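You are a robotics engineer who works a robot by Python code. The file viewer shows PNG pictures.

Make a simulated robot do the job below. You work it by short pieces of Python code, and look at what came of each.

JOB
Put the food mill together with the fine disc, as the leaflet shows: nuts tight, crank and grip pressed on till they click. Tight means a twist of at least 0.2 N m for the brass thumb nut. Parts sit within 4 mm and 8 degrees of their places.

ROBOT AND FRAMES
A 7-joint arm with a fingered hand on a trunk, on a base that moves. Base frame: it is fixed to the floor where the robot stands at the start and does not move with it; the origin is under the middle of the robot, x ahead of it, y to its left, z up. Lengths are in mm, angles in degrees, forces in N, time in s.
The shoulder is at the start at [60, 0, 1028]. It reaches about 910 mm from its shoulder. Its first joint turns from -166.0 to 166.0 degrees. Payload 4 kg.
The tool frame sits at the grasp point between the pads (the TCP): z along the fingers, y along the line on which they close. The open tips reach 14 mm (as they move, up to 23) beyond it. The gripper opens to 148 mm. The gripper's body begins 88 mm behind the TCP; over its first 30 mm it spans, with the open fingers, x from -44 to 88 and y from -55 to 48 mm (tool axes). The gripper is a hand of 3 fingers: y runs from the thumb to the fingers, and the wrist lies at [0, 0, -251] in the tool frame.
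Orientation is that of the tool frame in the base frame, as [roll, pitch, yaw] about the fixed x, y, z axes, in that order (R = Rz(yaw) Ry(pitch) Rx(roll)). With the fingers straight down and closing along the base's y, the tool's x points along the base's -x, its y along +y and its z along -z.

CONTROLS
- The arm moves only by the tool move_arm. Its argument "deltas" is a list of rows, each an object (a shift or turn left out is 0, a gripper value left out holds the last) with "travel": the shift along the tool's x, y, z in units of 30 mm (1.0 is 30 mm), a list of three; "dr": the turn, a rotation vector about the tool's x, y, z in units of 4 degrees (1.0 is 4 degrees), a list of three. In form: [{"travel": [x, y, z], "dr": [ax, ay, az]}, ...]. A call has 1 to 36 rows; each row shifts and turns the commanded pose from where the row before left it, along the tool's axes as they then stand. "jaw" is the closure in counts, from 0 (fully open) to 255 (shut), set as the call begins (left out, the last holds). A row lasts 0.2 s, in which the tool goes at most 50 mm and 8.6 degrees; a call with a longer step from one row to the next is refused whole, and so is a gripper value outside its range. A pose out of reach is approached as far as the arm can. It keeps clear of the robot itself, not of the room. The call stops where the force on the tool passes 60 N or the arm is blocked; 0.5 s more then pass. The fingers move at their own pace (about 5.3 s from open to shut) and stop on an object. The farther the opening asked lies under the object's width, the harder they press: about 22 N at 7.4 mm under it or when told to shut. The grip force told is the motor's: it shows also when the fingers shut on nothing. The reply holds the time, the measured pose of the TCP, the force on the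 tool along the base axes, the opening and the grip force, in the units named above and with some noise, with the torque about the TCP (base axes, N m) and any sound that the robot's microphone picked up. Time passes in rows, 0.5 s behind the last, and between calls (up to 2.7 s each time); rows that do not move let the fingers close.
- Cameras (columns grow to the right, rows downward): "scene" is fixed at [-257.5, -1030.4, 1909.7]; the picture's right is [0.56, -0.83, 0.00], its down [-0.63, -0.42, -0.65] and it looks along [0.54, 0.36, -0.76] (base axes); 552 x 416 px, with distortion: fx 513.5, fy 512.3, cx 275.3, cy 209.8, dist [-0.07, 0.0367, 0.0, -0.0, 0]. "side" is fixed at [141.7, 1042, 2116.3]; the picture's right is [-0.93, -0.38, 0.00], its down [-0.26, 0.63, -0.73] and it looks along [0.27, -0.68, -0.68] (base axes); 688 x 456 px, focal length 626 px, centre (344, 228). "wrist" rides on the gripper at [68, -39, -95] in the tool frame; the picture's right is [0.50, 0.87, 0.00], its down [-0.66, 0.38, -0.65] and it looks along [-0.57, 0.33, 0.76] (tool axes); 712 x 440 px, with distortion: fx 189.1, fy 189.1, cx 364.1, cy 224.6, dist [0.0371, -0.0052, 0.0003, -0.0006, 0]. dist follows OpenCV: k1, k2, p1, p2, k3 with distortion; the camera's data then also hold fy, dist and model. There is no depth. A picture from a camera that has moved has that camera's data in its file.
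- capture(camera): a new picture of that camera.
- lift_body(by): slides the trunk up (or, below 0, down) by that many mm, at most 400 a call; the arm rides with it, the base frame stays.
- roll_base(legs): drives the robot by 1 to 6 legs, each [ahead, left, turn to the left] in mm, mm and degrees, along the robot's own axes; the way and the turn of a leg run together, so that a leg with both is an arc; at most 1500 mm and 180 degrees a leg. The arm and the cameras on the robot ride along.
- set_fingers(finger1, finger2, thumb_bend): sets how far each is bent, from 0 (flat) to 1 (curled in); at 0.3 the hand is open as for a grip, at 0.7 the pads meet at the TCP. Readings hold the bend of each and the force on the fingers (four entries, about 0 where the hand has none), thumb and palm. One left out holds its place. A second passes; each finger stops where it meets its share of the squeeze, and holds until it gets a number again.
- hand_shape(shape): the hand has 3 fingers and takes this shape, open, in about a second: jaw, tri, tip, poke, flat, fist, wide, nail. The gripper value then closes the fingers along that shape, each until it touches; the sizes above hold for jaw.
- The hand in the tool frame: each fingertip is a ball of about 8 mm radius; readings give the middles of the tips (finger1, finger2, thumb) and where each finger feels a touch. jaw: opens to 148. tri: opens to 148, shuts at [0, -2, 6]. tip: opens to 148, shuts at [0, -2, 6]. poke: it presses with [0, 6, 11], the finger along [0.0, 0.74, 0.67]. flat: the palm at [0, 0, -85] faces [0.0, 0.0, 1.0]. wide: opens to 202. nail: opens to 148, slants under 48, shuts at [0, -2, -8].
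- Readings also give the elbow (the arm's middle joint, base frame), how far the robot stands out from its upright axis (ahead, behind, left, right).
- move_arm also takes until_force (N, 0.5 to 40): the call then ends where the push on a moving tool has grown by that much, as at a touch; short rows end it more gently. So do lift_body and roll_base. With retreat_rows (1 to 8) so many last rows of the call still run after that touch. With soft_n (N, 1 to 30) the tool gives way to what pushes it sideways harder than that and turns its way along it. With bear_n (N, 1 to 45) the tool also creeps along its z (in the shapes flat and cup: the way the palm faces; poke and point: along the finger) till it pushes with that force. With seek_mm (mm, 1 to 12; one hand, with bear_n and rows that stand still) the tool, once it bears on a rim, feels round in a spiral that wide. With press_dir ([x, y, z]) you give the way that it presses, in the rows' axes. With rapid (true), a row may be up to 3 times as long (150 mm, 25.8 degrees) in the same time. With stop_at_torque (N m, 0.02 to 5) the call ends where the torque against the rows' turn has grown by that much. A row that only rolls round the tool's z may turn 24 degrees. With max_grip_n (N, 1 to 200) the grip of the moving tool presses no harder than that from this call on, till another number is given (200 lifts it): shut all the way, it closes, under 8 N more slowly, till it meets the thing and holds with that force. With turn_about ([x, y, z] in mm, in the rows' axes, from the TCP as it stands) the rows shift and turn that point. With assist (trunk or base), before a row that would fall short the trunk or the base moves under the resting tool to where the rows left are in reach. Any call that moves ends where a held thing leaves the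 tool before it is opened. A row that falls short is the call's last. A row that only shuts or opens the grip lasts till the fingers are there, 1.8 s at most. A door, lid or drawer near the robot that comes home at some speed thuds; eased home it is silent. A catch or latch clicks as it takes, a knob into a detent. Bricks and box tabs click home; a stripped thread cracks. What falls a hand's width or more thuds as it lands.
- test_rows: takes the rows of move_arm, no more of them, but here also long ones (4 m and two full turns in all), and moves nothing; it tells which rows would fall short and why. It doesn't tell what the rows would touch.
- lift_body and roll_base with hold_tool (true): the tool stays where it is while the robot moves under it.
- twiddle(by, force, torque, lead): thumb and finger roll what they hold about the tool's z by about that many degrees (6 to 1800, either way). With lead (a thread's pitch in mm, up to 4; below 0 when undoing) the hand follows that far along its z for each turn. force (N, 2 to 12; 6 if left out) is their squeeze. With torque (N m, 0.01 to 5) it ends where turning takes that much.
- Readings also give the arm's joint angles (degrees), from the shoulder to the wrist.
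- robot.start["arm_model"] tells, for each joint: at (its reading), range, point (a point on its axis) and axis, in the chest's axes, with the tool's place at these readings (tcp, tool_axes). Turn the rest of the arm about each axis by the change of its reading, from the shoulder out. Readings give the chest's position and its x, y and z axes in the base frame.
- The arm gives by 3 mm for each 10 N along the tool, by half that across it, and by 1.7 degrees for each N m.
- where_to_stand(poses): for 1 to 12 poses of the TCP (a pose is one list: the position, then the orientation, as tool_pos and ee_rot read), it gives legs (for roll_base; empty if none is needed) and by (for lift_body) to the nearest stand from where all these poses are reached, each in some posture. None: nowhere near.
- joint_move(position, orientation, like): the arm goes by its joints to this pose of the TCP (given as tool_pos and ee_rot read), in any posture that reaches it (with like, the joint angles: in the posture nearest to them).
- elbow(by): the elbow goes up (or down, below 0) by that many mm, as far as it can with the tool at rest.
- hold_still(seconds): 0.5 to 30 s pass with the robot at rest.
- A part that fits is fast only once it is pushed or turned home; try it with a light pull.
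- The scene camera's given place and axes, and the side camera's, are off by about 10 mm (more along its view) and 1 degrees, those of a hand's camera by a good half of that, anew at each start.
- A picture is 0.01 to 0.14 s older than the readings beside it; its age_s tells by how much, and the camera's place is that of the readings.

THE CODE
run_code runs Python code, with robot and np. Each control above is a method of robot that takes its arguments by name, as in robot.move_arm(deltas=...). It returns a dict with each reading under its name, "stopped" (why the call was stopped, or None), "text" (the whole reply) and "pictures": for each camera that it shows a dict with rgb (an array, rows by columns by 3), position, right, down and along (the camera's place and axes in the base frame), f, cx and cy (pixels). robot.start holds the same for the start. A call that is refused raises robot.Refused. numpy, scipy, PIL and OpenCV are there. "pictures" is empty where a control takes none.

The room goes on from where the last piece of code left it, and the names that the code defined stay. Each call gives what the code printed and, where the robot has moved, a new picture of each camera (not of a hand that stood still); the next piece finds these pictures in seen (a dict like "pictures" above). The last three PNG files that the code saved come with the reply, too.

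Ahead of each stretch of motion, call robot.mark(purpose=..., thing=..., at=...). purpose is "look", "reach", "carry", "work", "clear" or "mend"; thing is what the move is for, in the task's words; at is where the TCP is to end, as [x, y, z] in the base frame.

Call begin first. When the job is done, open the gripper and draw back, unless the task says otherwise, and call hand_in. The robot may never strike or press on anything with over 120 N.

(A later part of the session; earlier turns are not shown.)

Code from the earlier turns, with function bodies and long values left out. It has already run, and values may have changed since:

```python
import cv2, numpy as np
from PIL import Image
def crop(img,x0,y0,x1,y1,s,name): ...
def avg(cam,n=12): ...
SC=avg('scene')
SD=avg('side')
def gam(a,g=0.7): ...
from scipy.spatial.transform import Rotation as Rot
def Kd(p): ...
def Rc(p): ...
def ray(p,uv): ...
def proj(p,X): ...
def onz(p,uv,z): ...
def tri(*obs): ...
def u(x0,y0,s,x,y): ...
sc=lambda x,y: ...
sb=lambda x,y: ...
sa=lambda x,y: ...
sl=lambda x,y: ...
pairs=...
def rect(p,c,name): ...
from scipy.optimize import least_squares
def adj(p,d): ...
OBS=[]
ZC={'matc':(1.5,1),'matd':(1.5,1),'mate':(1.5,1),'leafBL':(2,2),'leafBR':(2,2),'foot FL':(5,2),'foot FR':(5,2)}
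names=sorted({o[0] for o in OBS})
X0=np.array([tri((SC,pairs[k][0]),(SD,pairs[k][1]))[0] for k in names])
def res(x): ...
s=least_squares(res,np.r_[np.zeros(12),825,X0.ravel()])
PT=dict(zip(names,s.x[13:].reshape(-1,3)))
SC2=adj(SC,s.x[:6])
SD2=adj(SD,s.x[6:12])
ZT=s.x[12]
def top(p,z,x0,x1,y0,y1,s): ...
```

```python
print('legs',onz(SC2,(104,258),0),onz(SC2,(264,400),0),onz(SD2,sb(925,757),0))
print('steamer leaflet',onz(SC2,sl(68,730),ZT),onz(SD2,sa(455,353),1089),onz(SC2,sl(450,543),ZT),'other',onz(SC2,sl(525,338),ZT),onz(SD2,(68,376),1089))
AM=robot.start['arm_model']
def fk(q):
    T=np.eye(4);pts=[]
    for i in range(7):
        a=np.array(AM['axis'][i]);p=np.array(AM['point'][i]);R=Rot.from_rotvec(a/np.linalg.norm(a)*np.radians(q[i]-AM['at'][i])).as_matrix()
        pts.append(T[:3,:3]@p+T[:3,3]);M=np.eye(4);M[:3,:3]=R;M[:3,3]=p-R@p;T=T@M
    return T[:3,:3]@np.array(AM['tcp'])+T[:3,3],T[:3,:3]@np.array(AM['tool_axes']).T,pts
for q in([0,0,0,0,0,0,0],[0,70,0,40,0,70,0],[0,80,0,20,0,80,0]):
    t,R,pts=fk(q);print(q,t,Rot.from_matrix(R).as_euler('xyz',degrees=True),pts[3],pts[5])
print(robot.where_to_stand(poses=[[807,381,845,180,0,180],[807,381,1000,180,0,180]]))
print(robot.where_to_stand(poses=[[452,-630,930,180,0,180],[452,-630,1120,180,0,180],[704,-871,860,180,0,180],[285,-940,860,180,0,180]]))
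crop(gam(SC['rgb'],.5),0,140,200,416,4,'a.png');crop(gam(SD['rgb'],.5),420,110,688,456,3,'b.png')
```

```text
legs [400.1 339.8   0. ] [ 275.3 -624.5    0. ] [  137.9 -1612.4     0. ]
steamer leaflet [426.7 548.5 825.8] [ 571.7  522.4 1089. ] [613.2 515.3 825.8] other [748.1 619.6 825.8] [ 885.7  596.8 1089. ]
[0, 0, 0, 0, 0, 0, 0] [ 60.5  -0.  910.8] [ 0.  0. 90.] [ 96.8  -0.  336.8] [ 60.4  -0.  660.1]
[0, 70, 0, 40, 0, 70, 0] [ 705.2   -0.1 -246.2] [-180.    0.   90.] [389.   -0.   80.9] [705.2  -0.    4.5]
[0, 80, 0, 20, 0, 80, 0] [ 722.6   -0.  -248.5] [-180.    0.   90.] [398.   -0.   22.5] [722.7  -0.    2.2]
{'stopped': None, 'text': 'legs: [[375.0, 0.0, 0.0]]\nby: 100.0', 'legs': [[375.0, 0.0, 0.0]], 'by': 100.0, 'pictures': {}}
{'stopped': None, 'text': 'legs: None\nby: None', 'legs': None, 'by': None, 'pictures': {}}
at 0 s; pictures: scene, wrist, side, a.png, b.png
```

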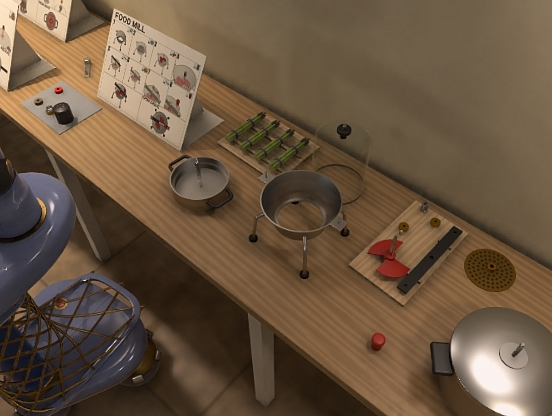

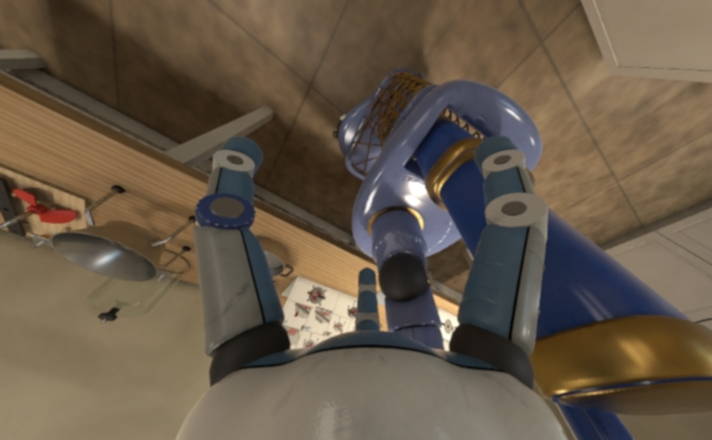

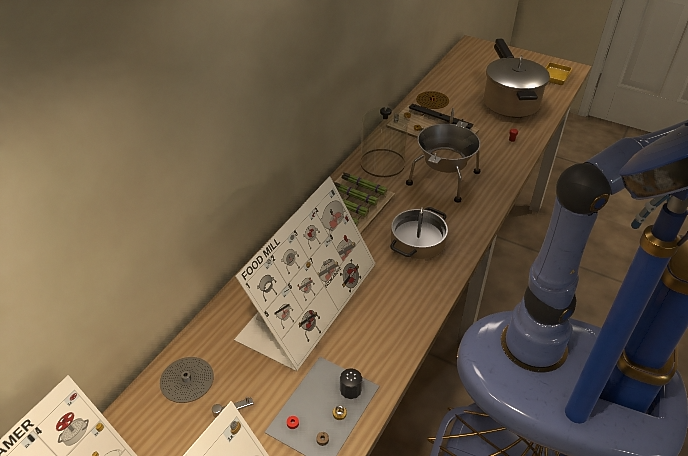

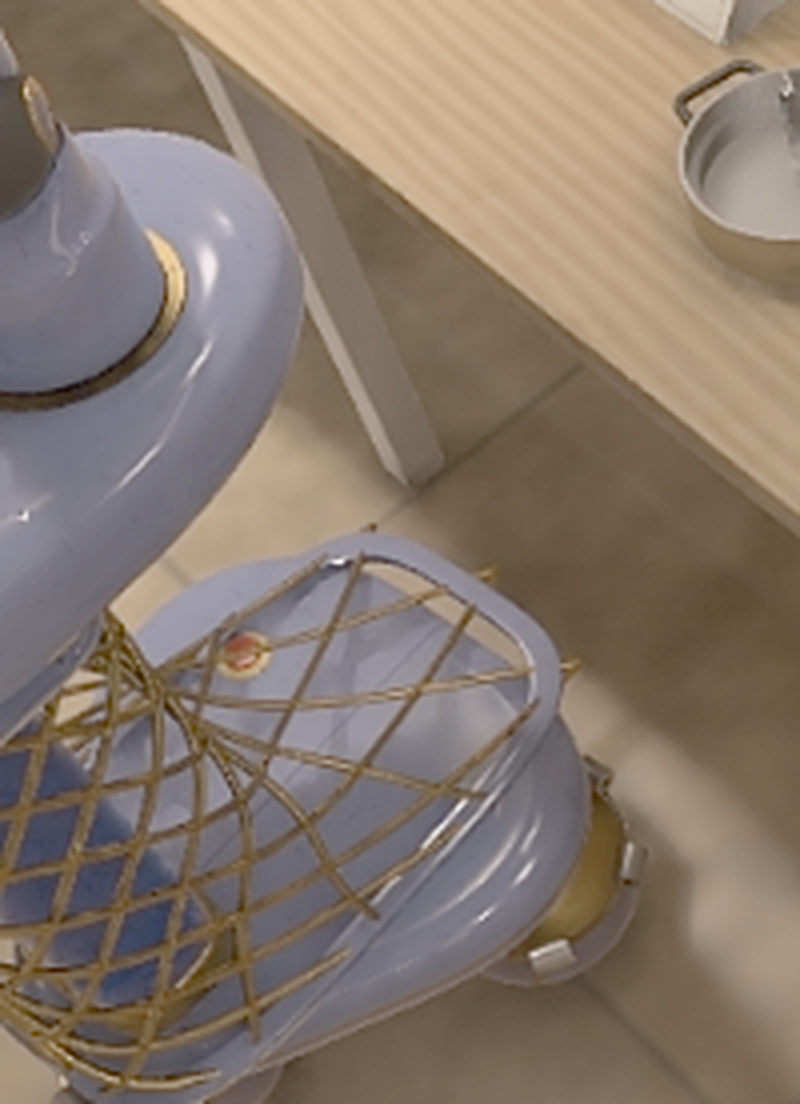

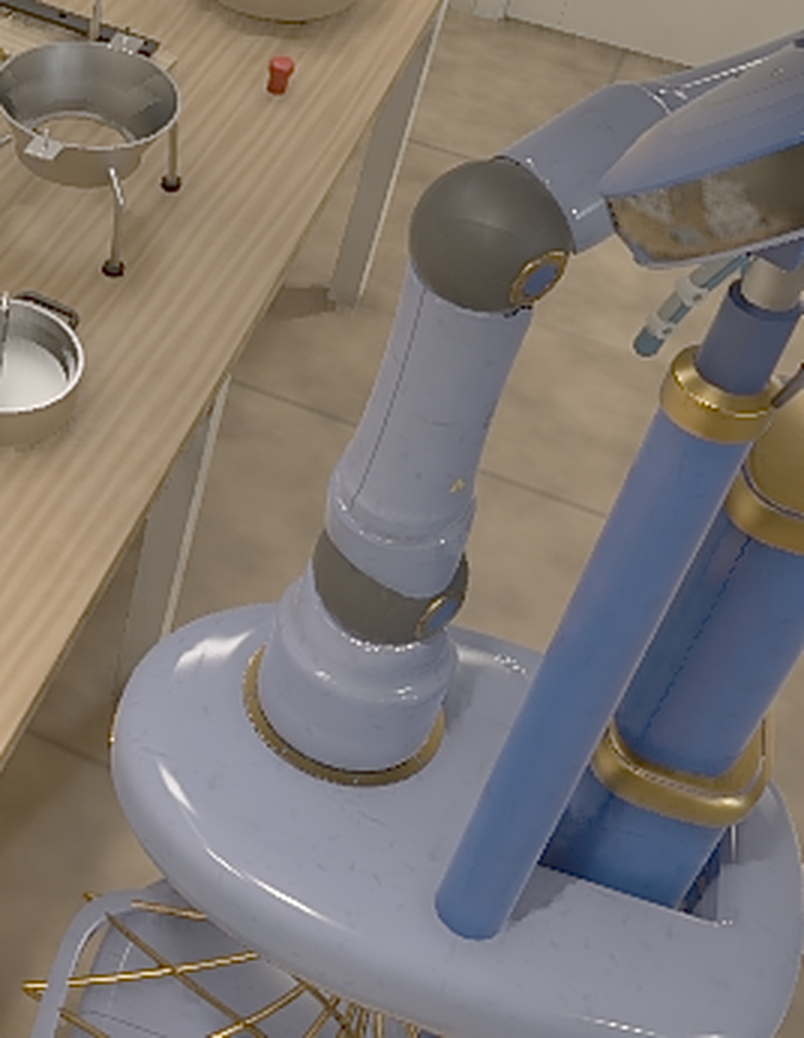

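```python
W0=avg('wrist',8)
crop(gam(W0['rgb']),0,90,300,340,4,'a.png')
o,v=ray(SD2,u(420,110,3,110,740));print('platform front',o+v*(-o[1]/v[1]))
print('elbow',(proj(SD2,[71,22.5,1366.4])[0]+.5-[420,110])*3,'tip',(proj(SD2,[-74.8,-173,1159])[0]+.5-[420,110])*3)
ring=np.array([[60+68*np.cos(t),68*np.sin(t),850] for t in np.linspace(0,6.28,60)])
def over(p,box,s,pts,name,g=.7):
    x0,y0,x1,y1=box
    im=np.array(Image.fromarray(gam(np.asarray(p['rgb'],float),g).astype(np.uint8)).crop(box).resize(((x1-x0)*s,(y1-y0)*s),Image.LANCZOS))
    if pts is not None and len(pts):
        for q in (proj(p,pts)+.5-[x0,y0])*s: cv2.circle(im,(int(round(q[0])),int(round(q[1]))),2,(0,255,0),-1)
    Image.fromarray(im).save(name)
over(SD2,(420,250,688,456),4,ring,'b.png');over(SC2,(0,140,120,280),6,ring,'c.png')
print(W0['position'],W0['right'].round(4).tolist(),W0['down'].round(4).tolist())
print(robot.capture(camera='wrist')['text'])
```

```text
platform front [230.3   0.  743.7]
elbow [476.6 257.7] tip [634.  366.1]
[-211.7 -252.4 1259.3] [-0.5014, 0.8653, -0.0013] [0.6535, 0.3796, 0.6548]
taken
at 0 s; pictures: a.png, b.png, c.png
```

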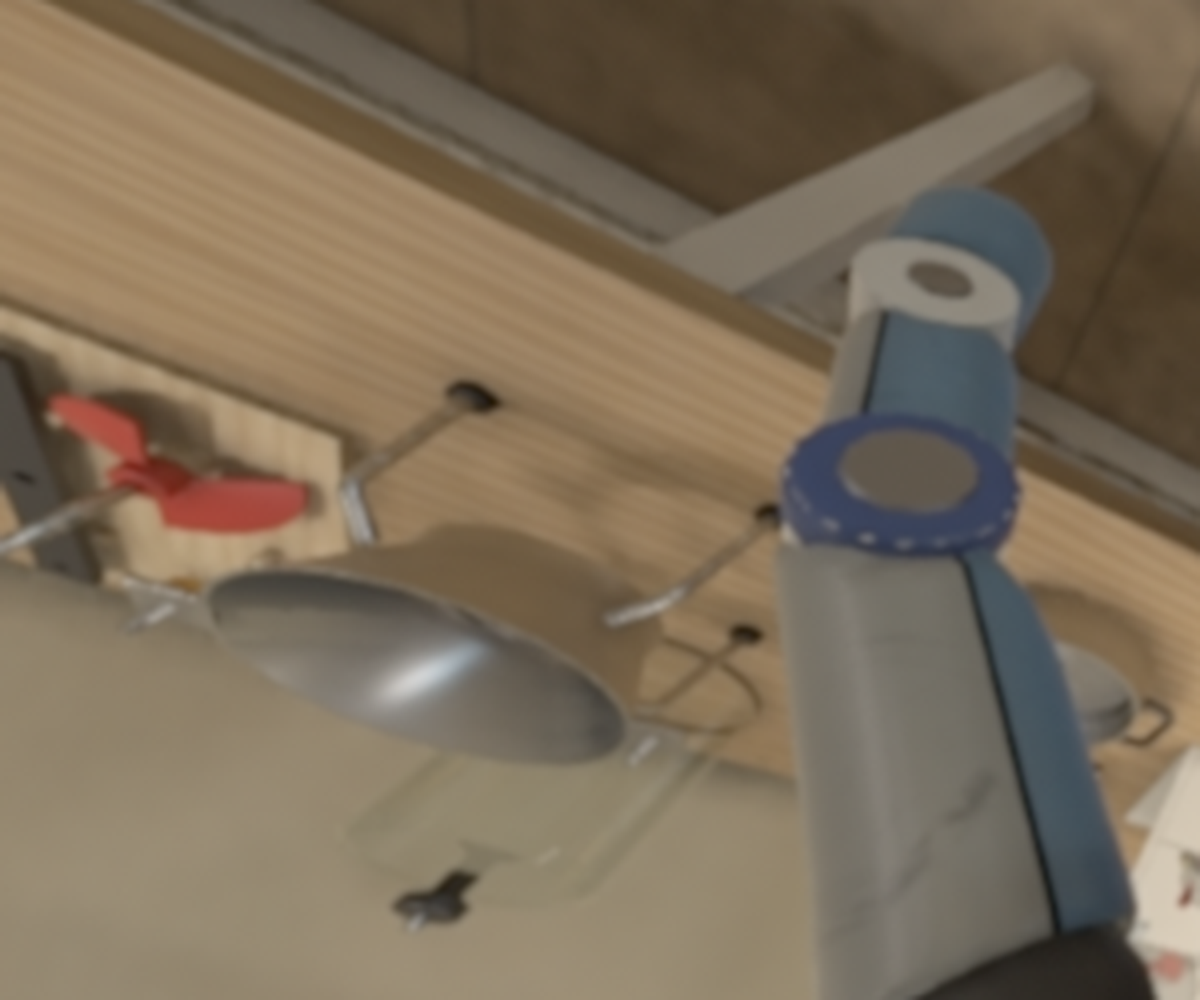

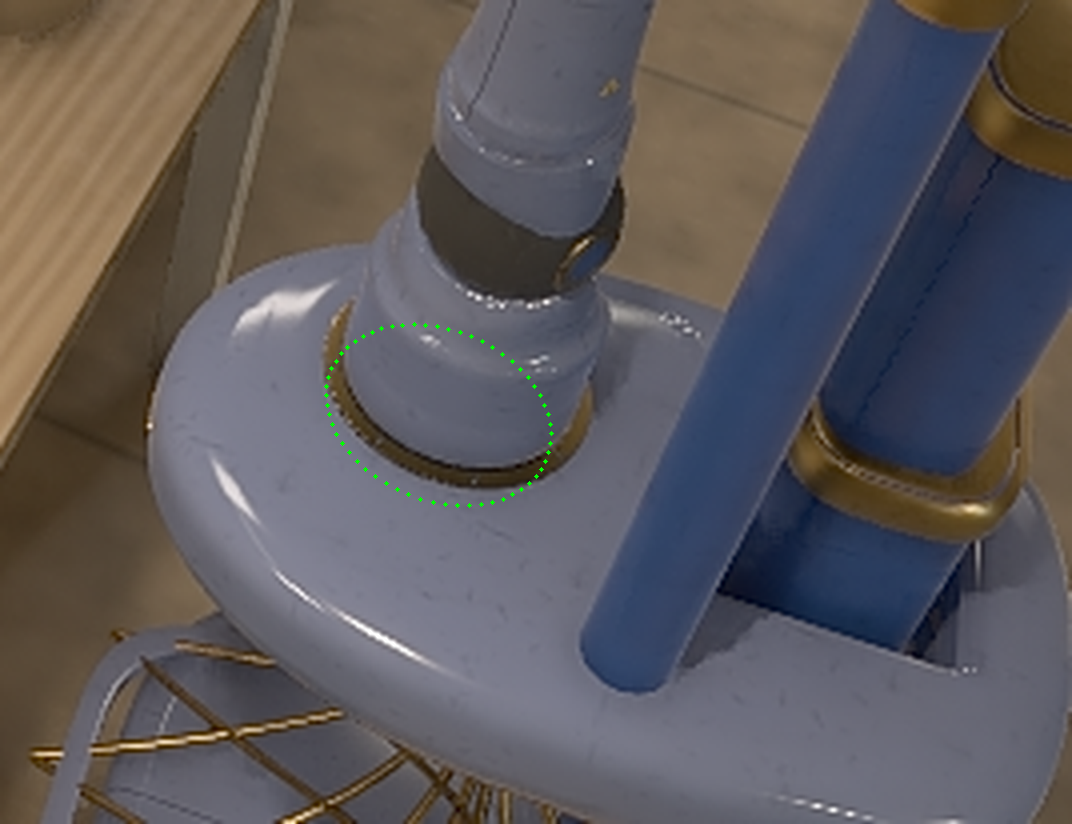

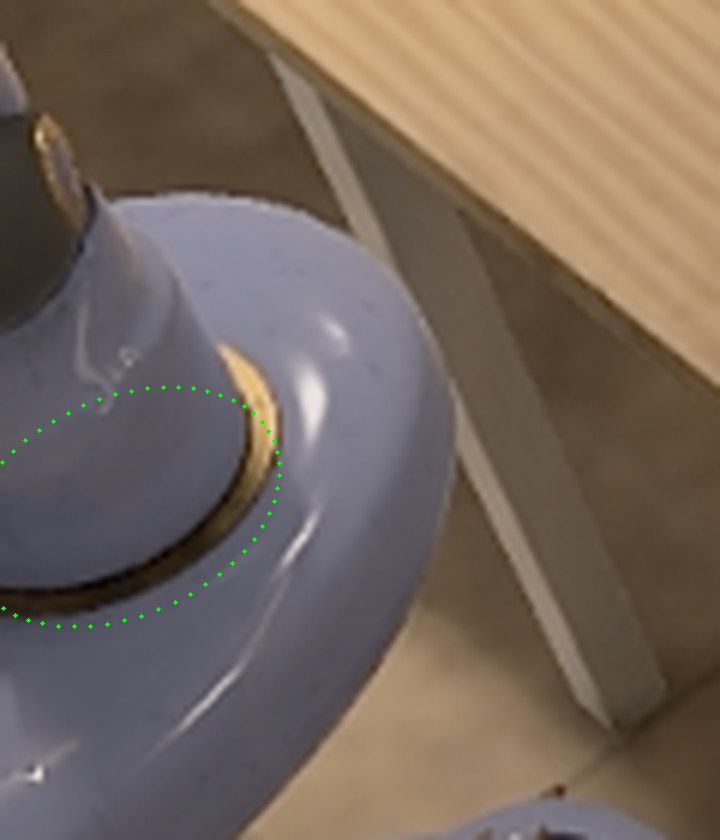

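```python
def adjw(p,d):
    q=dict(p);R0=Rc(p).T;R=R0@Rot.from_rotvec(np.radians(d[3:6])).as_matrix()
    q['position']=np.array(p['position'])+R0@d[:3];q['right'],q['down'],q['along']=R.T;return q
def fproj(p,X):
    K,d=Kd(p);c=Rc(p)@(X-p['position']);a=c[0]/c[2];b=c[1]/c[2];r2=a*a+b*b;f=1+d[0]*r2+d[1]*r2*r2
    return np.array([K[0,0]*(a*f+2*d[2]*a*b+d[3]*(r2+2*a*a))+K[0,2],K[1,1]*(b*f+d[2]*(r2+2*b*b)+2*d[3]*a*b)+K[1,2]])
WV={'w0':W0}
w=lambda x,y:u(0,90,4,x,y)
OBS+=[('foot FR','w0',w(471,397),.7),('foot FL','w0',w(775,514),1),('foot BL','w0',w(745,634),.7),('foot BL','side',sb(296,612),.5),('studR','w0',w(173,606),.7),('studL','w0',w(652,742),.7),('knob','w0',w(414,925),.8),('barmid','w0',w(23,477),.7),
('elbow0','side',u(420,110,3,491,237),1),('tip0','side',u(420,110,3,646,344),.5),('tip0','w0',(367,274),1),('elbow0','w0',(403,277),1.5),
('boardFL','scene',u(340,190,9,78,672),.5),('boardFL','w0',w(340,437),.7),('leg2','scene',(263.5,406),1),('leg2','w0',w(1062,63),1),('leg1','scene',u(0,140,6,618,735),.7)]
ZC['foot BL']=(5,2)
KN={'elbow0':(np.array([71,22.5,1366.4]),np.array([3,3,3])),'tip0':(np.array([-74.8,-173,1159]),np.ones(3)),'leg1':(np.array([400,340,0]),np.array([99,99,1])),'leg2':(np.array([275,-640,0]),np.array([99,99,1]))}
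EQZ=[('studL','studR'),('leafTL','leafTR'),('nut1','nut2'),('barmid','barfar')]
CAL=np.r_[s.x[:12],np.zeros(6),ZT]
def cams_of(x):
    c={'scene':adj(SC,x[:6]),'side':adj(SD,x[6:12])}
    for k,p in WV.items(): c[k]=adjw(p,x[12:18])
    return c
def BA(show=True):
    global CAL,SC2,SD2,ZT,DW
    names=sorted({o[0] for o in OBS});c=cams_of(CAL)
    for k in names:
        if k not in PT: PT[k]=KN[k][0].astype(float) if k in KN else tri(*[(c[o[1]],o[2]) for o in OBS if o[0]==k])[0]
    def res(x):
        c=cams_of(x);zt=x[18];X=dict(zip(names,x[19:].reshape(-1,3)));r=[]
        for k,cn,uv,s in OBS: r+=list((fproj(c[cn],X[k])-uv)/s)
        r+=list(x[:18]/np.array([9,9,9,.7,.7,.7]*2+[4,4,5,.4,.4,.4]))
        for k,(dz,s) in ZC.items(): r.append((X[k][2]-zt-dz)/s)
        for k,(v,s) in KN.items():
            if k in X: r+=list((X[k]-v)/s)
        for a,b in EQZ: r.append(X[a][2]-X[b][2])
        return np.array(r)
    s=least_squares(res,np.r_[CAL,np.ravel([PT[k] for k in names])],loss='soft_l1',f_scale=2,x_scale='jac')
    CAL=s.x[:19];PT.update(zip(names,s.x[19:].reshape(-1,3)));c=cams_of(CAL);SC2=c['scene'];SD2=c['side'];ZT=CAL[18];DW=CAL[12:18]
    print('cost',round(s.cost,1),np.round(CAL,2).tolist())
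    for i,o in enumerate(OBS):
        e=s.fun[2*i:2*i+2]
        if np.hypot(*e)>2.2: print('  big',o[0],o[1],e*o[3])
    if show: print({k:PT[k].round(1).tolist() for k in names})
BA()
print('disc',onz(SD2,sa(234,249),ZT+2))
print('edge',[onz(SC2,q,ZT) for q in [sc(0,770),sc(445,1118),sl(0,862),sl(415,1198)]],[onz(SD2,q,ZT) for q in [sa(1300,335),sa(1130,628),sb(1148,150),sb(618,1048)]])
o,v=ray(SD2,u(420,110,3,110,740));print('platform front',o+v*(-o[1]/v[1]))
crop(gam(W0['rgb'],.55),300,50,560,300,4,'a.png')
```

```text
cost 368.4 [0.89, -4.33, -4.9, -0.6, 0.99, -0.67, 6.11, 13.01, -7.27, -0.65, 0.16, 0.05, -2.96, -1.1, -35.78, -0.43, 0.28, -0.1, 800.41]
  big elbow0 side [-2.4 18.1]
  big elbow0 w0 [ -0.1 155.5]
{'barfar': [679.6, -983.8, 832.0], 'barmid': [568.6, -961.7, 831.8], 'boardFL': [447.9, -791.8, 809.6], 'brassdisc': [637.9, -1101.7, 819.4], 'brown': [455.1, 405.8, 814.8], 'crankhub': [708.6, 435.0, 820.4], 'elbow0': [59.5, -39.1, 1273.0], 'foot BL': [560.6, -560.1, 805.5], 'foot FL': [387.3, -538.0, 804.0], 'foot FR': [363.8, -711.5, 805.4], 'grip top': [290.2, -949.1, 840.3], 'knob': [679.2, -629.0, 1028.2], 'leafBL': [588.0, 261.2, 804.1], 'leafBR': [535.1, -161.5, 805.1], 'leafTL': [738.1, 242.5, 1066.8], 'leafTR': [684.5, -178.6, 1067.0], 'leg1': [376.3, 308.7, -0.0], 'leg2': [245.7, -648.5, -0.0], 'matc': [552.4, 198.9, 801.5], 'matd': [384.1, 222.4, 801.5], 'mate': [584.2, 438.2, 802.1], 'nut1': [626.3, -859.9, 828.6], 'nut2': [687.0, -925.8, 828.8], 'redwasher': [534.6, 394.6, 815.5], 'spring': [715.0, -882.0, 830.9], 'studL': [475.7, -523.8, 954.4], 'studR': [445.9, -747.9, 953.7], 'tip0': [-74.1, -172.0, 1159.6]}
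disc [825.9 385.6 802.4]
edge [array([ 221. , -583.8,  800.4]), array([ 177.6, -920.5,  800.4]), array([365.4, 505.4, 800.4]), array([323.4, 188.7, 800.4])] [array([329.5, 231.8, 800.4]), array([352.3, 401.9, 800.4]), array([  103.4, -1417.7,   800.4]), array([ 265.8, -250.3,  800.4])]
platform front [239.4   0.  713.1]
at 0 s; pictures: a.png
```

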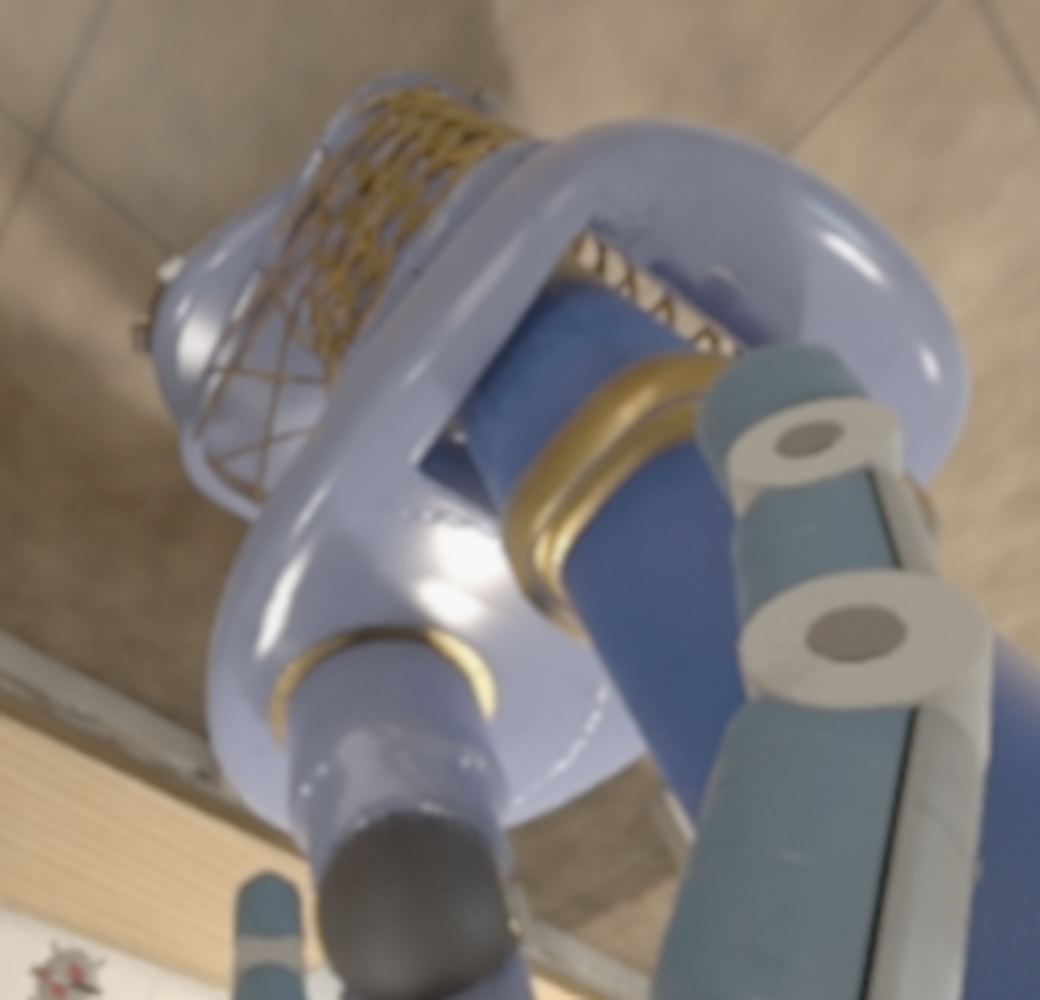

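```python
OBS=[o for o in OBS if not(o[0]=='elbow0' and o[1]=='w0')]
OBS+=[('sh0','w0',(403,277),1.5)];KN['sh0']=(np.array([60,0,1028.4]),np.ones(3)*2)
BA()
print('disc',onz(SD2,sa(234,249),ZT+2))
print('edge',[onz(SC2,q,ZT) for q in [sc(0,770),sc(445,1118),sl(0,862),sl(415,1198)]],[onz(SD2,q,ZT) for q in [sa(1300,335),sa(1130,628),sb(1148,150),sb(618,1048)]])
o,v=ray(SD2,u(420,110,3,110,740));print('platform front',o+v*(-o[1]/v[1]))
def RT(r): return Rot.from_euler('xyz',r['ee_rot'],degrees=True).as_matrix()
def tipsW(r): return np.array(r['tool_pos'])+np.array(r['fingertips'])@RT(r).T
def ballpts(p,c,rad=8,n=24):
    v=c-p['position'];v/=np.linalg.norm(v);a=np.cross(v,[.1,.2,1]);a/=np.linalg.norm(a);b=np.cross(v,a)
    return np.array([c+rad*(np.cos(t)*a+np.sin(t)*b) for t in np.linspace(0,2*np.pi,n,endpoint=False)])
q=adjw(W0,DW)
over(q,(180,110,560,320),3,np.vstack([ballpts(q,c) for c in tipsW(robot.start)]),'a.png')
over(W0,(180,110,560,320),3,np.vstack([ballpts(W0,c) for c in tipsW(robot.start)]),'b.png')
```

```text
cost 16.3 [3.86, -1.89, -8.66, -0.67, 1.0, -0.48, -0.1, 7.78, -3.82, -0.41, 0.28, 0.4, -0.88, 2.94, -13.79, -0.12, -0.53, -0.02, 797.06]
{'barfar': [682.1, -979.1, 828.1], 'barmid': [570.4, -958.5, 828.3], 'boardFL': [449.5, -788.3, 806.0], 'brassdisc': [641.9, -1097.6, 813.7], 'brown': [450.9, 406.1, 811.5], 'crankhub': [704.7, 437.0, 816.5], 'elbow0': [70.1, 23.2, 1365.5], 'foot BL': [561.1, -558.0, 801.6], 'foot FL': [387.6, -535.1, 800.8], 'foot FR': [365.5, -707.7, 801.7], 'grip top': [292.8, -946.1, 836.1], 'knob': [680.2, -624.9, 1023.5], 'leafBL': [584.5, 262.6, 800.8], 'leafBR': [533.4, -159.3, 802.1], 'leafTL': [734.9, 244.2, 1063.8], 'leafTR': [682.8, -175.8, 1064.0], 'leg1': [372.4, 307.2, -0.0], 'leg2': [247.2, -649.4, 0.0], 'matc': [549.2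, 200.2, 798.2], 'matd': [380.7, 222.6, 798.4], 'mate': [580.0, 439.4, 798.6], 'nut1': [628.7, -855.7, 823.8], 'nut2': [689.7, -921.2, 823.9], 'redwasher': [530.5, 395.5, 812.1], 'sh0': [59.9, -0.1, 1028.1], 'spring': [717.6, -877.4, 825.9], 'studL': [476.2, -520.3, 949.9], 'studR': [448.1, -743.4, 948.9], 'tip0': [-74.7, -173.0, 1158.9]}
disc [822.1 388.7 799.1]
edge [array([ 221.7, -581.5,  797.1]), array([ 179.6, -917.9,  797.1]), array([361.5, 505.4, 797.1]), array([320.9, 189.7, 797.1])] [array([325.8, 231.4, 797.1]), array([347.7, 401.6, 797.1]), array([  109.2, -1411. ,   797.1]), array([ 264.6, -250.3,  797.1])]
platform front [236.5   0.  710.3]
at 0 s; pictures: a.png, b.png
```

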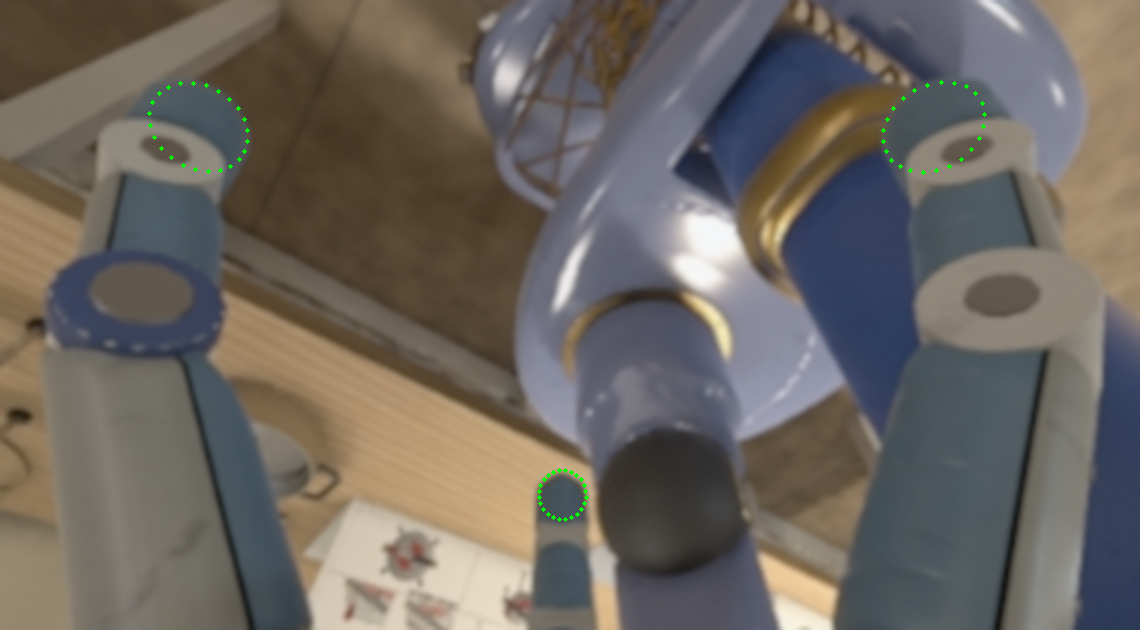

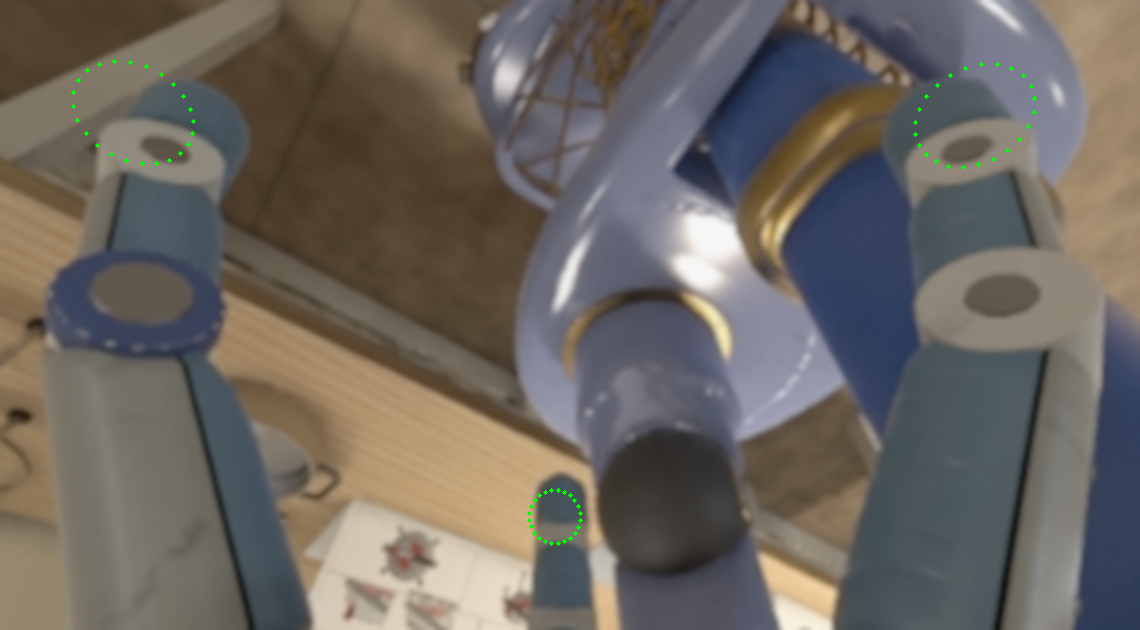

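```python
TH=np.radians(-7.3);nv=np.array([np.cos(TH),np.sin(TH),0]);tv=np.array([-np.sin(TH),np.cos(TH),0]);ez=np.array([0,0,1.])
def T2B(d,s,z=0): return nv*(294.6+d)+tv*s+ez*z
def B2T(X): X=np.array(X,float);return np.array([X@nv-294.6,X@tv,X[2]])
LAST=robot.start;LOG=[]
def rep(r,full=False):
    global LAST;LAST=r;LOG.append({k:v for k,v in r.items() if k!='pictures'})
    if full: print(r['text']);return r
    skip=('elbow','trunk','stands','chest axes','shape','bend','clock')
    print(' | '.join(l for l in r['text'].split('\n') if not l.startswith(skip)), '| stopped:',r['stopped']);return r
def legs_to(targets):
    x,y,h=LAST['robot x, y, heading'];L=[]
    for X,H in targets:
        th=np.radians(H-h);m=np.radians(h)+th/2;D=np.array(X[:2])-[x,y];k=np.sinc(th/2/np.pi)
        L.append([float((np.cos(m)*D[0]+np.sin(m)*D[1])/k),float((-np.sin(m)*D[0]+np.cos(m)*D[1])/k),float(H-h)]);x,y,h=X[0],X[1],H
    return L
def Rd(yaw,tilt=0,az=-7.3):
    R=Rot.from_euler('xyz',[180,0,yaw],degrees=True);a=np.radians(az)
    return (Rot.from_rotvec(np.radians(tilt)*np.array([np.sin(a),-np.cos(a),0]))*R).as_matrix()
def rows_from(poses,p0=None,R0=None):
    p=np.array(LAST['tool_pos'],float) if p0 is None else p0;R=RT(LAST) if R0 is None else R0;rows=[]
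    for q,S in poses:
        rows.append({'travel':(R.T@(q-p)/30).tolist(),'dr':(np.degrees(Rot.from_matrix(R.T@S).as_rotvec())/4).tolist()});p,R=q,S
    return rows
def path(pts,R1=None,step=40,astep=7.5,blend=40,dyaw=None,rspan=(0,1),p0=None,R0=None):
    p0=np.array(LAST['tool_pos'],float) if p0 is None else p0;R0=RT(LAST) if R0 is None else R0
    if R1 is None:R1=R0
    Pp=[p0]+[np.array(p,float) for p in pts];D=[Pp[0]]
    for i in range(1,len(Pp)-1):
        a,b,c=Pp[i-1:i+2];la=np.linalg.norm(b-a);lc=np.linalg.norm(c-b)
        A=b+(a-b)*min(blend/la,.5);C=b+(c-b)*min(blend/lc,.5)
        D+=[(1-t)**2*A+2*t*(1-t)*b+t*t*C for t in np.linspace(0,1,12)]
    D.append(Pp[-1]);D=np.array(D);S=np.r_[0,np.cumsum(np.linalg.norm(np.diff(D,axis=0),axis=1)+1e-9)]
    dy=0 if dyaw is None else dyaw
    rv=Rot.from_matrix(R1@(Rot.from_euler('z',dy,degrees=True).as_matrix()@R0).T).as_rotvec()
    for n in range(1,200):
        wv=np.ones(n)
        if n>=5: wv[[0,-1]]=.35;wv[[1,-2]]=.75
        elif n>=3: wv[[0,-1]]=.6
        f=np.cumsum(wv)/wv.sum();out=[]
        for t in f:
            g=np.clip((t-rspan[0])/(rspan[1]-rspan[0]),0,1)
            out.append((np.array([np.interp(t*S[-1],S,D[:,k]) for k in range(3)]),Rot.from_rotvec(rv*g).as_matrix()@Rot.from_euler('z',dy*g,degrees=True).as_matrix()@R0))
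        rows=rows_from(out,p0,R0)
        if all(np.linalg.norm(r['travel'])*30<=step and np.linalg.norm(r['dr'])*4<=astep for r in rows): return rows
STILL={'travel':[0,0,0],'dr':[0,0,0]}
def mark(p,t,at): robot.mark(purpose=p,thing=t,at=[float(round(v,1)) for v in at])
mark('reach','fine disc',[822,389,820])
rep(robot.lift_body(by=110),True)
L=legs_to([(T2B(-255,480),-7.3)]);print(L)
rep(robot.roll_base(legs=L),True)
```

```text
clock: 1.9
tool_pos: [-147.3, -213.4, 1273.4]
ee_rot: [179.9, -0.1, 180.0]
ft_force: [-0.6, 0.6, 0.6]
ft_torque: [-0.03, 0.01, 0.0]
opening: 147.8
grasp_force: 0.0
shape: jaw
bend: [0.3, 0.3, 0.3]
finger forces: [0.0, 0.0, 0.0, 0.1, 0.1, 0.0]
fingertips: [[70.9, 41.4, 5.7], [-71.1, 41.9, 5.9], [-0.1, -81.6, 5.8]]
joint angles: [125.6, -10.5, -6.9, 98.4, -1.2, 92.1, 137.6]
elbow: [72.4, 21.9, 1477.4]
trunk travel left (down, up): [-573.0, 17.0]
robot x, y, heading: [0.9, -0.3, 0.2]
stands out: [261.0, 285.0, 301.0, 305.0]
chest position: [-0.6, 0.1, 1139.0]
chest axes: [[1.0, 0.0, 0.0001], [0.0, 1.0, -0.0001], [-0.0001, 0.0001, 1.0]]
[[70.0418619688911, 476.9664718725481, -7.5]]
clock: 5.6
tool_pos: [-68.6, 279.7, 1274.3]
ee_rot: [180.0, -0.1, 172.6]
ft_force: [0.7, -0.2, -0.6]
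ft_torque: [-0.01, 0.01, -0.02]
opening: 147.8
grasp_force: 0.0
shape: jaw
bend: [0.3, 0.3, 0.3]
finger forces: [0.1, 0.0, 0.0, 0.0, 0.1, 0.0]
fingertips: [[70.9, 41.4, 5.7], [-71.1, 41.9, 5.9], [-0.1, -81.6, 5.8]]
joint angles: [125.5, -10.5, -6.8, 98.3, -1.2, 92.2, 137.8]
elbow: [176.7, 487.4, 1475.1]
trunk travel left (down, up): [-574.0, 16.0]
robot x, y, heading: [101.2, 476.1, -7.5]
stands out: [261.0, 299.0, 302.0, 305.0]
chest position: [103.2, 472.4, 1139.3]
chest axes: [[0.9916, -0.129, 0.0], [0.129, 0.9916, -0.0002], [0.0001, 0.0002, 1.0]]
at 6 s; pictures: scene, wrist, side
```

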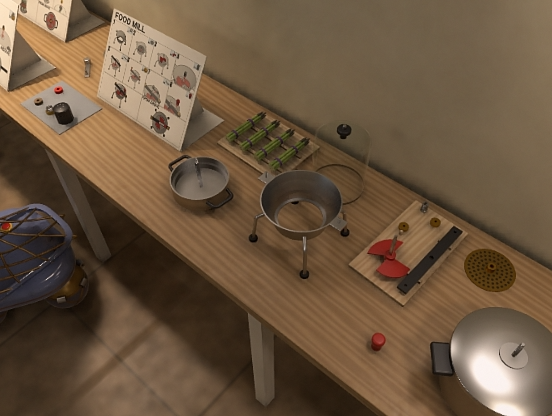

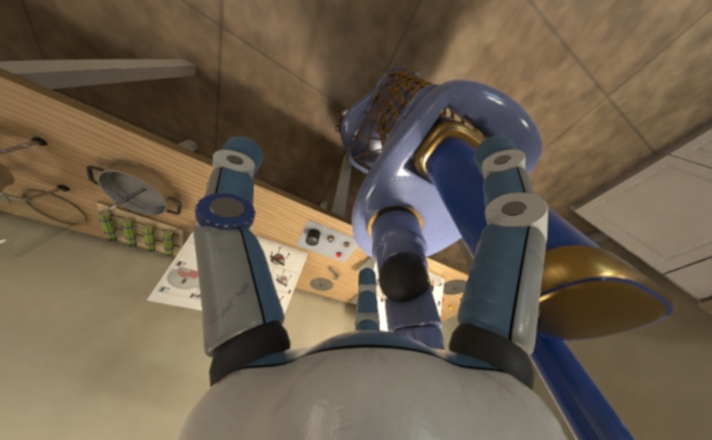

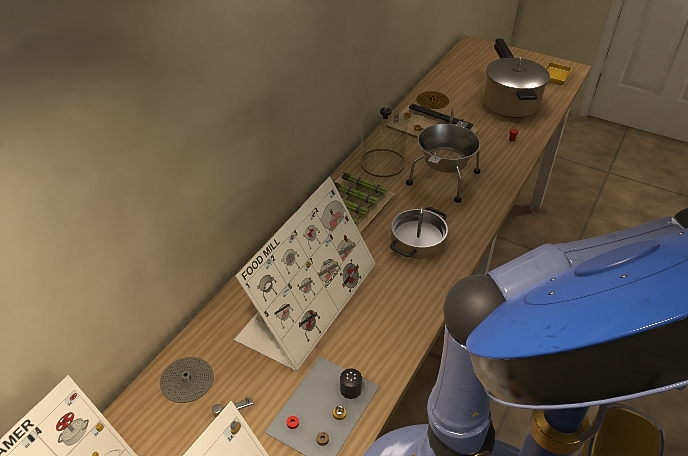

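```python
WV['w1']=avg('wrist',16);q=adjw(WV['w1'],DW)
crop(gam(q['rgb']),280,210,490,330,6,'a.png')
print(B2T(onz(q,(455,287),ZT)),B2T(onz(q,(321,284),ZT)),onz(q,(321,284),ZT))
crop(gam(q['rgb']),430,265,480,305,16,'b.png');crop(gam(q['rgb']),300,260,350,300,16,'c.png')
```

```text
[ 121.5 1142.9  797.1] [476.5 478.9 797.1] [825.7 377.1 797.1]
at 6 s; pictures: a.png, b.png, c.png
```

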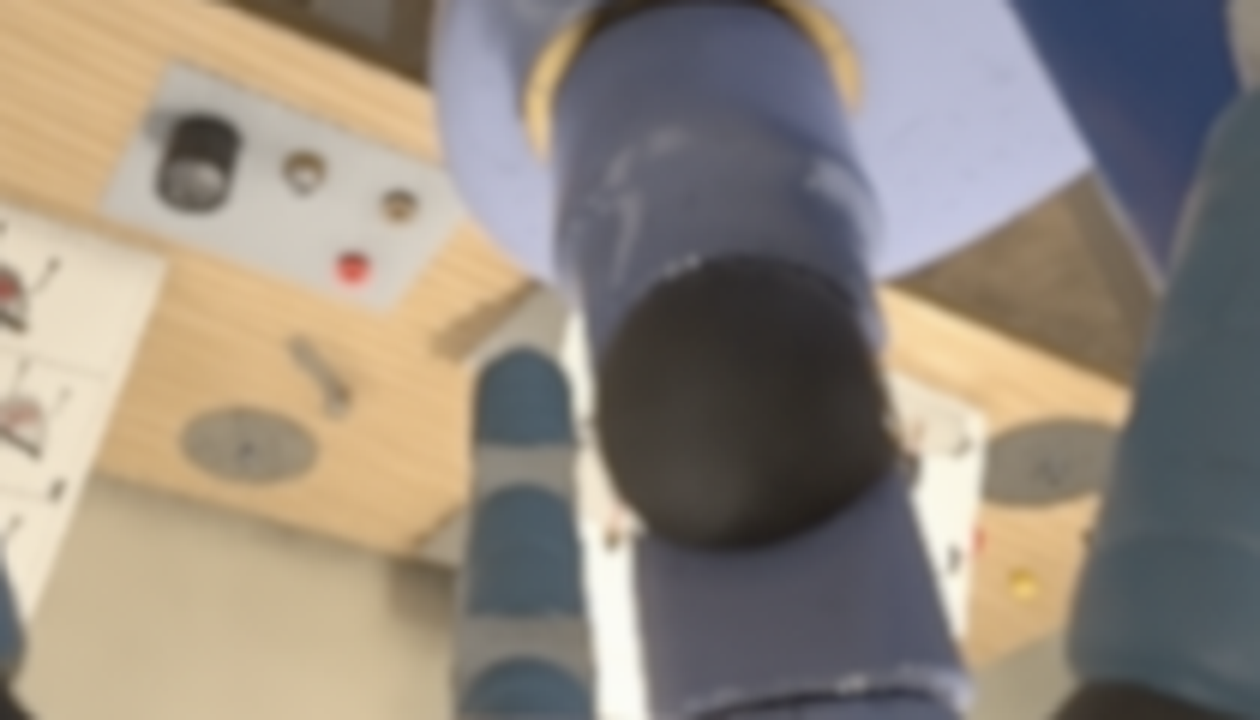

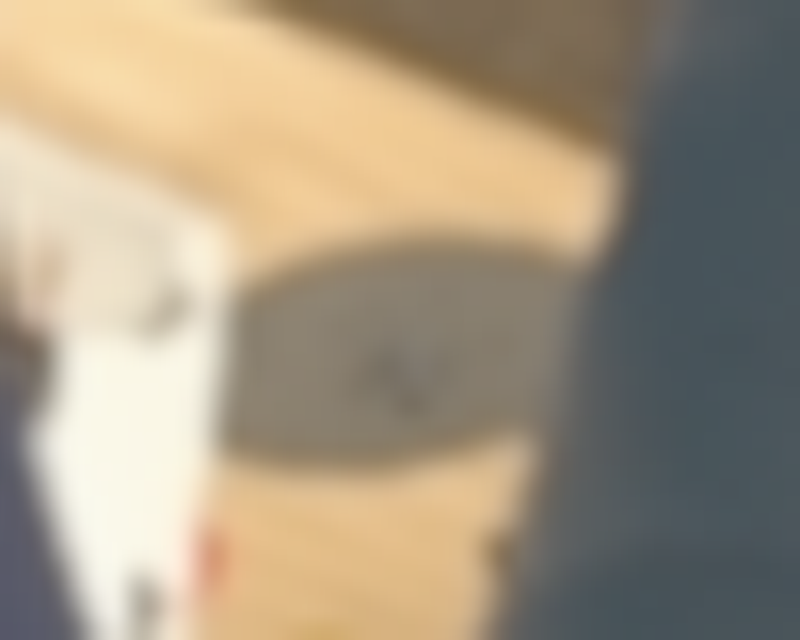

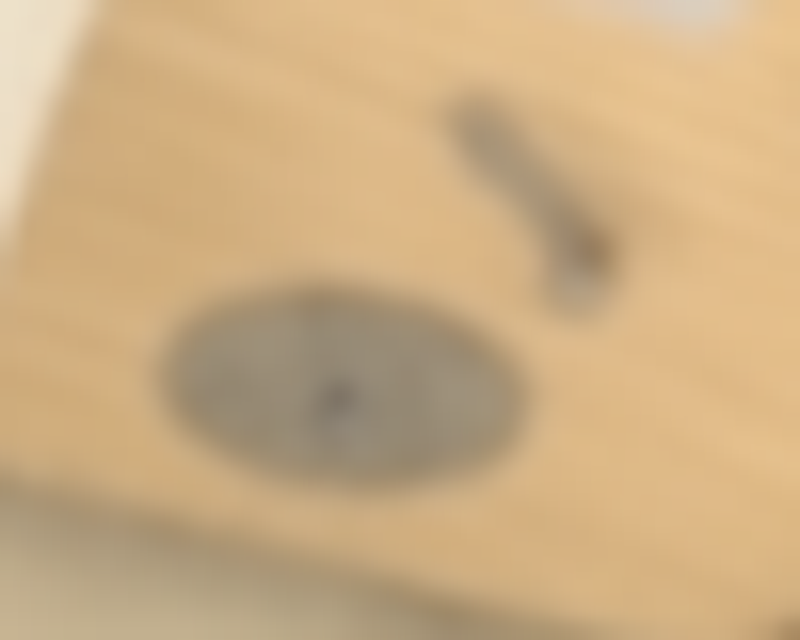

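```python
def circ(Pn):
    Pn=np.array(Pn)[:,:2];A=np.c_[2*Pn,np.ones(len(Pn))];s=np.linalg.lstsq(A,(Pn**2).sum(1),rcond=None)[0];return s[:2],2*np.sqrt(s[2]+s[:2]@s[:2])
print('far',circ([onz(q,u(430,265,16,*a),ZT+2) for a in[(250,285),(340,245),(450,228),(560,250),(520,430),(420,466),(330,474),(240,460)]]))
print('near',circ([onz(q,u(300,260,16,*a),ZT+2) for a in[(157,375),(220,297),(330,278),(460,315),(532,405),(470,475),(370,490),(230,455)]]))
print('near side',circ([onz(SD2,sa(*a),ZT+2) for a in[(99,275),(370,225),(255,133),(210,366)]]))
print('brass',circ([onz(SC2,sc(*a),ZT+2) for a in[(937,662),(1015,595),(1144,700),(1066,767)]]))
print('rim',circ([onz(SC2,sc(*a),949) for a in[(121,400),(285,280),(450,405),(285,530)]]))
for z in(870,880,890):print('hole',z,circ([onz(SC2,sc(*a),z) for a in[(193,470),(280,406),(371,470),(215,428),(345,428)]]))
DISC=np.array([822,387,ZT]);print(B2T(DISC))
SH=np.array(LAST['chest position'])+60*nv
def pol(r,a,z): a=np.radians(a-7.3);return np.array([SH[0]+r*np.cos(a),SH[1]+r*np.sin(a),z])
print(B2T(SH),B2T(LAST['tool_pos']))
wp=[pol(330,-105,1260),pol(350,-70,1220),pol(370,-35,1150),pol(410,-5,1060),T2B(300,490,1000)]
rows=path(wp,Rd(262.7,6),dyaw=90,step=48,blend=120);print(len(rows))
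print(robot.test_rows(deltas=rows)['text'])
rows2=path(wp,Rd(142.7,6),dyaw=-30,step=48,blend=120);print(len(rows2))
print(robot.test_rows(deltas=rows2)['text'])
```

```text
far (array([ 556.8, 1071.5]), np.float64(154.5168848407582))
near (array([820.1, 377. ]), np.float64(130.6928982965393))
near side (array([822.5, 386.9]), np.float64(131.71459301509566))
brass (array([  641. , -1098.3]), np.float64(130.9760180100578))
rim (array([ 461.7, -632.7]), np.float64(201.03860565948418))
hole 870 (array([ 465.6, -631.3]), np.float64(114.61276347969336))
hole 880 (array([ 458.6, -635.2]), np.float64(113.50114394062557))
hole 890 (array([ 451.6, -639.1]), np.float64(112.3895244015574))
[471.6 488.3 797.1]
[-192.3  481.7 1139.3] [-398.2  268.7 1274.3]
21
every row is in reach
fingertips at the last pose, as now bent (base frame): [[602.0, 344.0, 991.0], [621.0, 485.0, 991.0], [733.0, 399.0, 1004.0]]
21
would fall short: row 7, 8, 14, 15, 16, 17, 18, 19, 20, 21 (row 7: joint 1, 7 at its end (1 is at the shoulder); short by 32.0 mm and 1.0 degrees; another posture of the arm reaches the last pose; with assist the robot looks for a place from which the rows are in reach)
fingertips at the last pose, as now bent (base frame): [[621.0, 485.0, 991.0], [733.0, 399.0, 1004.0], [603.0, 344.0, 991.0]]
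at 6 s; pictures: scene, wrist, side
```

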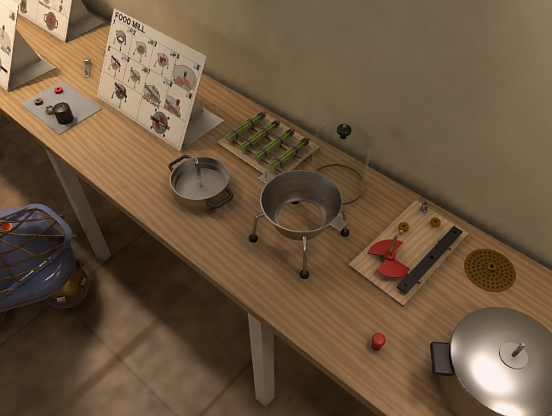

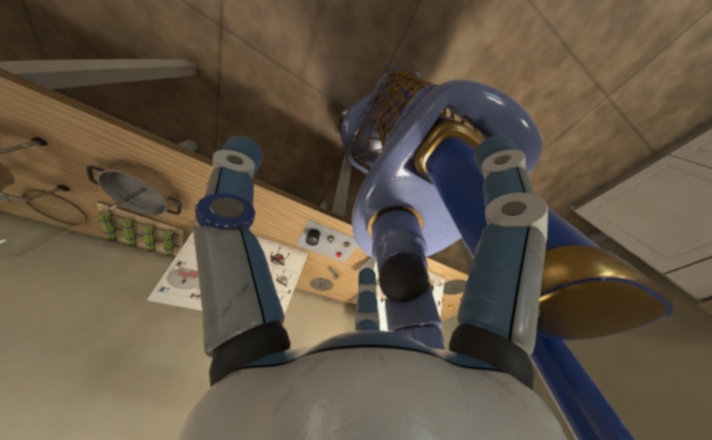

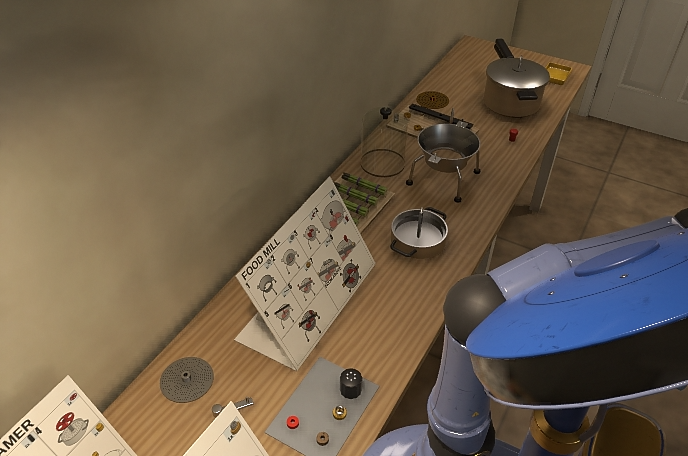

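```python
wp=[pol(330,-105,1260),pol(350,-70,1220),pol(370,-35,1150),pol(410,-5,1040),T2B(330,488,935)]
rows=path(wp,Rd(-10,6),dyaw=177.4,step=48,astep=8.3,blend=120);print(len(rows))
t=robot.test_rows(deltas=rows)['text'];print(t)
r2=path([DISC+[0,0,75],DISC+[0,0,20]],Rd(22.7,11),p0=wp[-1],R0=Rd(-10,6),rspan=(0,.7))
print(robot.test_rows(deltas=rows+r2)['text'])
if t.startswith('every'):
    mark('reach','fine disc',DISC+[0,0,22]);rep(robot.move_arm(deltas=rows,jaw=165),True)
    WV['w2']=avg('wrist',8);crop(gam(WV['w2']['rgb']),0,0,712,440,2,'a.png');print(wp[-1])
```

```text
24
every row is in reach
fingertips at the last pose, as now bent (base frame): [[744.0, 351.0, 938.0], [605.0, 376.0, 923.0], [696.0, 485.0, 931.0]]
every row is in reach
fingertips at the last pose, as now bent (base frame): [[903.0, 376.0, 829.0], [774.0, 321.0, 805.0], [792.0, 462.0, 805.0]]
clock: 10.8
tool_pos: [680.5, 404.9, 935.4]
ee_rot: [-179.9, -5.9, -10.0]
ft_force: [-0.3, 0.3, 0.1]
ft_torque: [-0.01, -0.02, -0.02]
opening: 51.2
grasp_force: 0.1
shape: jaw
bend: [0.56, 0.56, 0.56]
finger forces: [0.0, 0.0, 0.1, 0.0, 0.0, 0.0]
fingertips: [[29.8, 17.1, 7.1], [-29.6, 17.1, 6.1], [-0.3, -34.0, 6.6]]
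joint angles: [29.6, 46.6, 44.1, 95.2, -42.5, 49.4, 124.0]
elbow: [383.3, 327.0, 1351.4]
joints allow a turn about the tool's z of: [120.0, -310.0]
trunk travel left (down, up): [-574.0, 16.0]
robot x, y, heading: [101.1, 475.8, -7.5]
stands out: [666.0, 299.0, 301.0, 292.0]
chest position: [103.2, 471.9, 1139.1]
chest axes: [[0.9917, -0.1289, -0.0001], [0.1289, 0.9917, 0.0], [0.0001, 0.0, 1.0]]
[681.5 404.7 935. ]
at 11 s; pictures: scene, wrist, side, a.png
```

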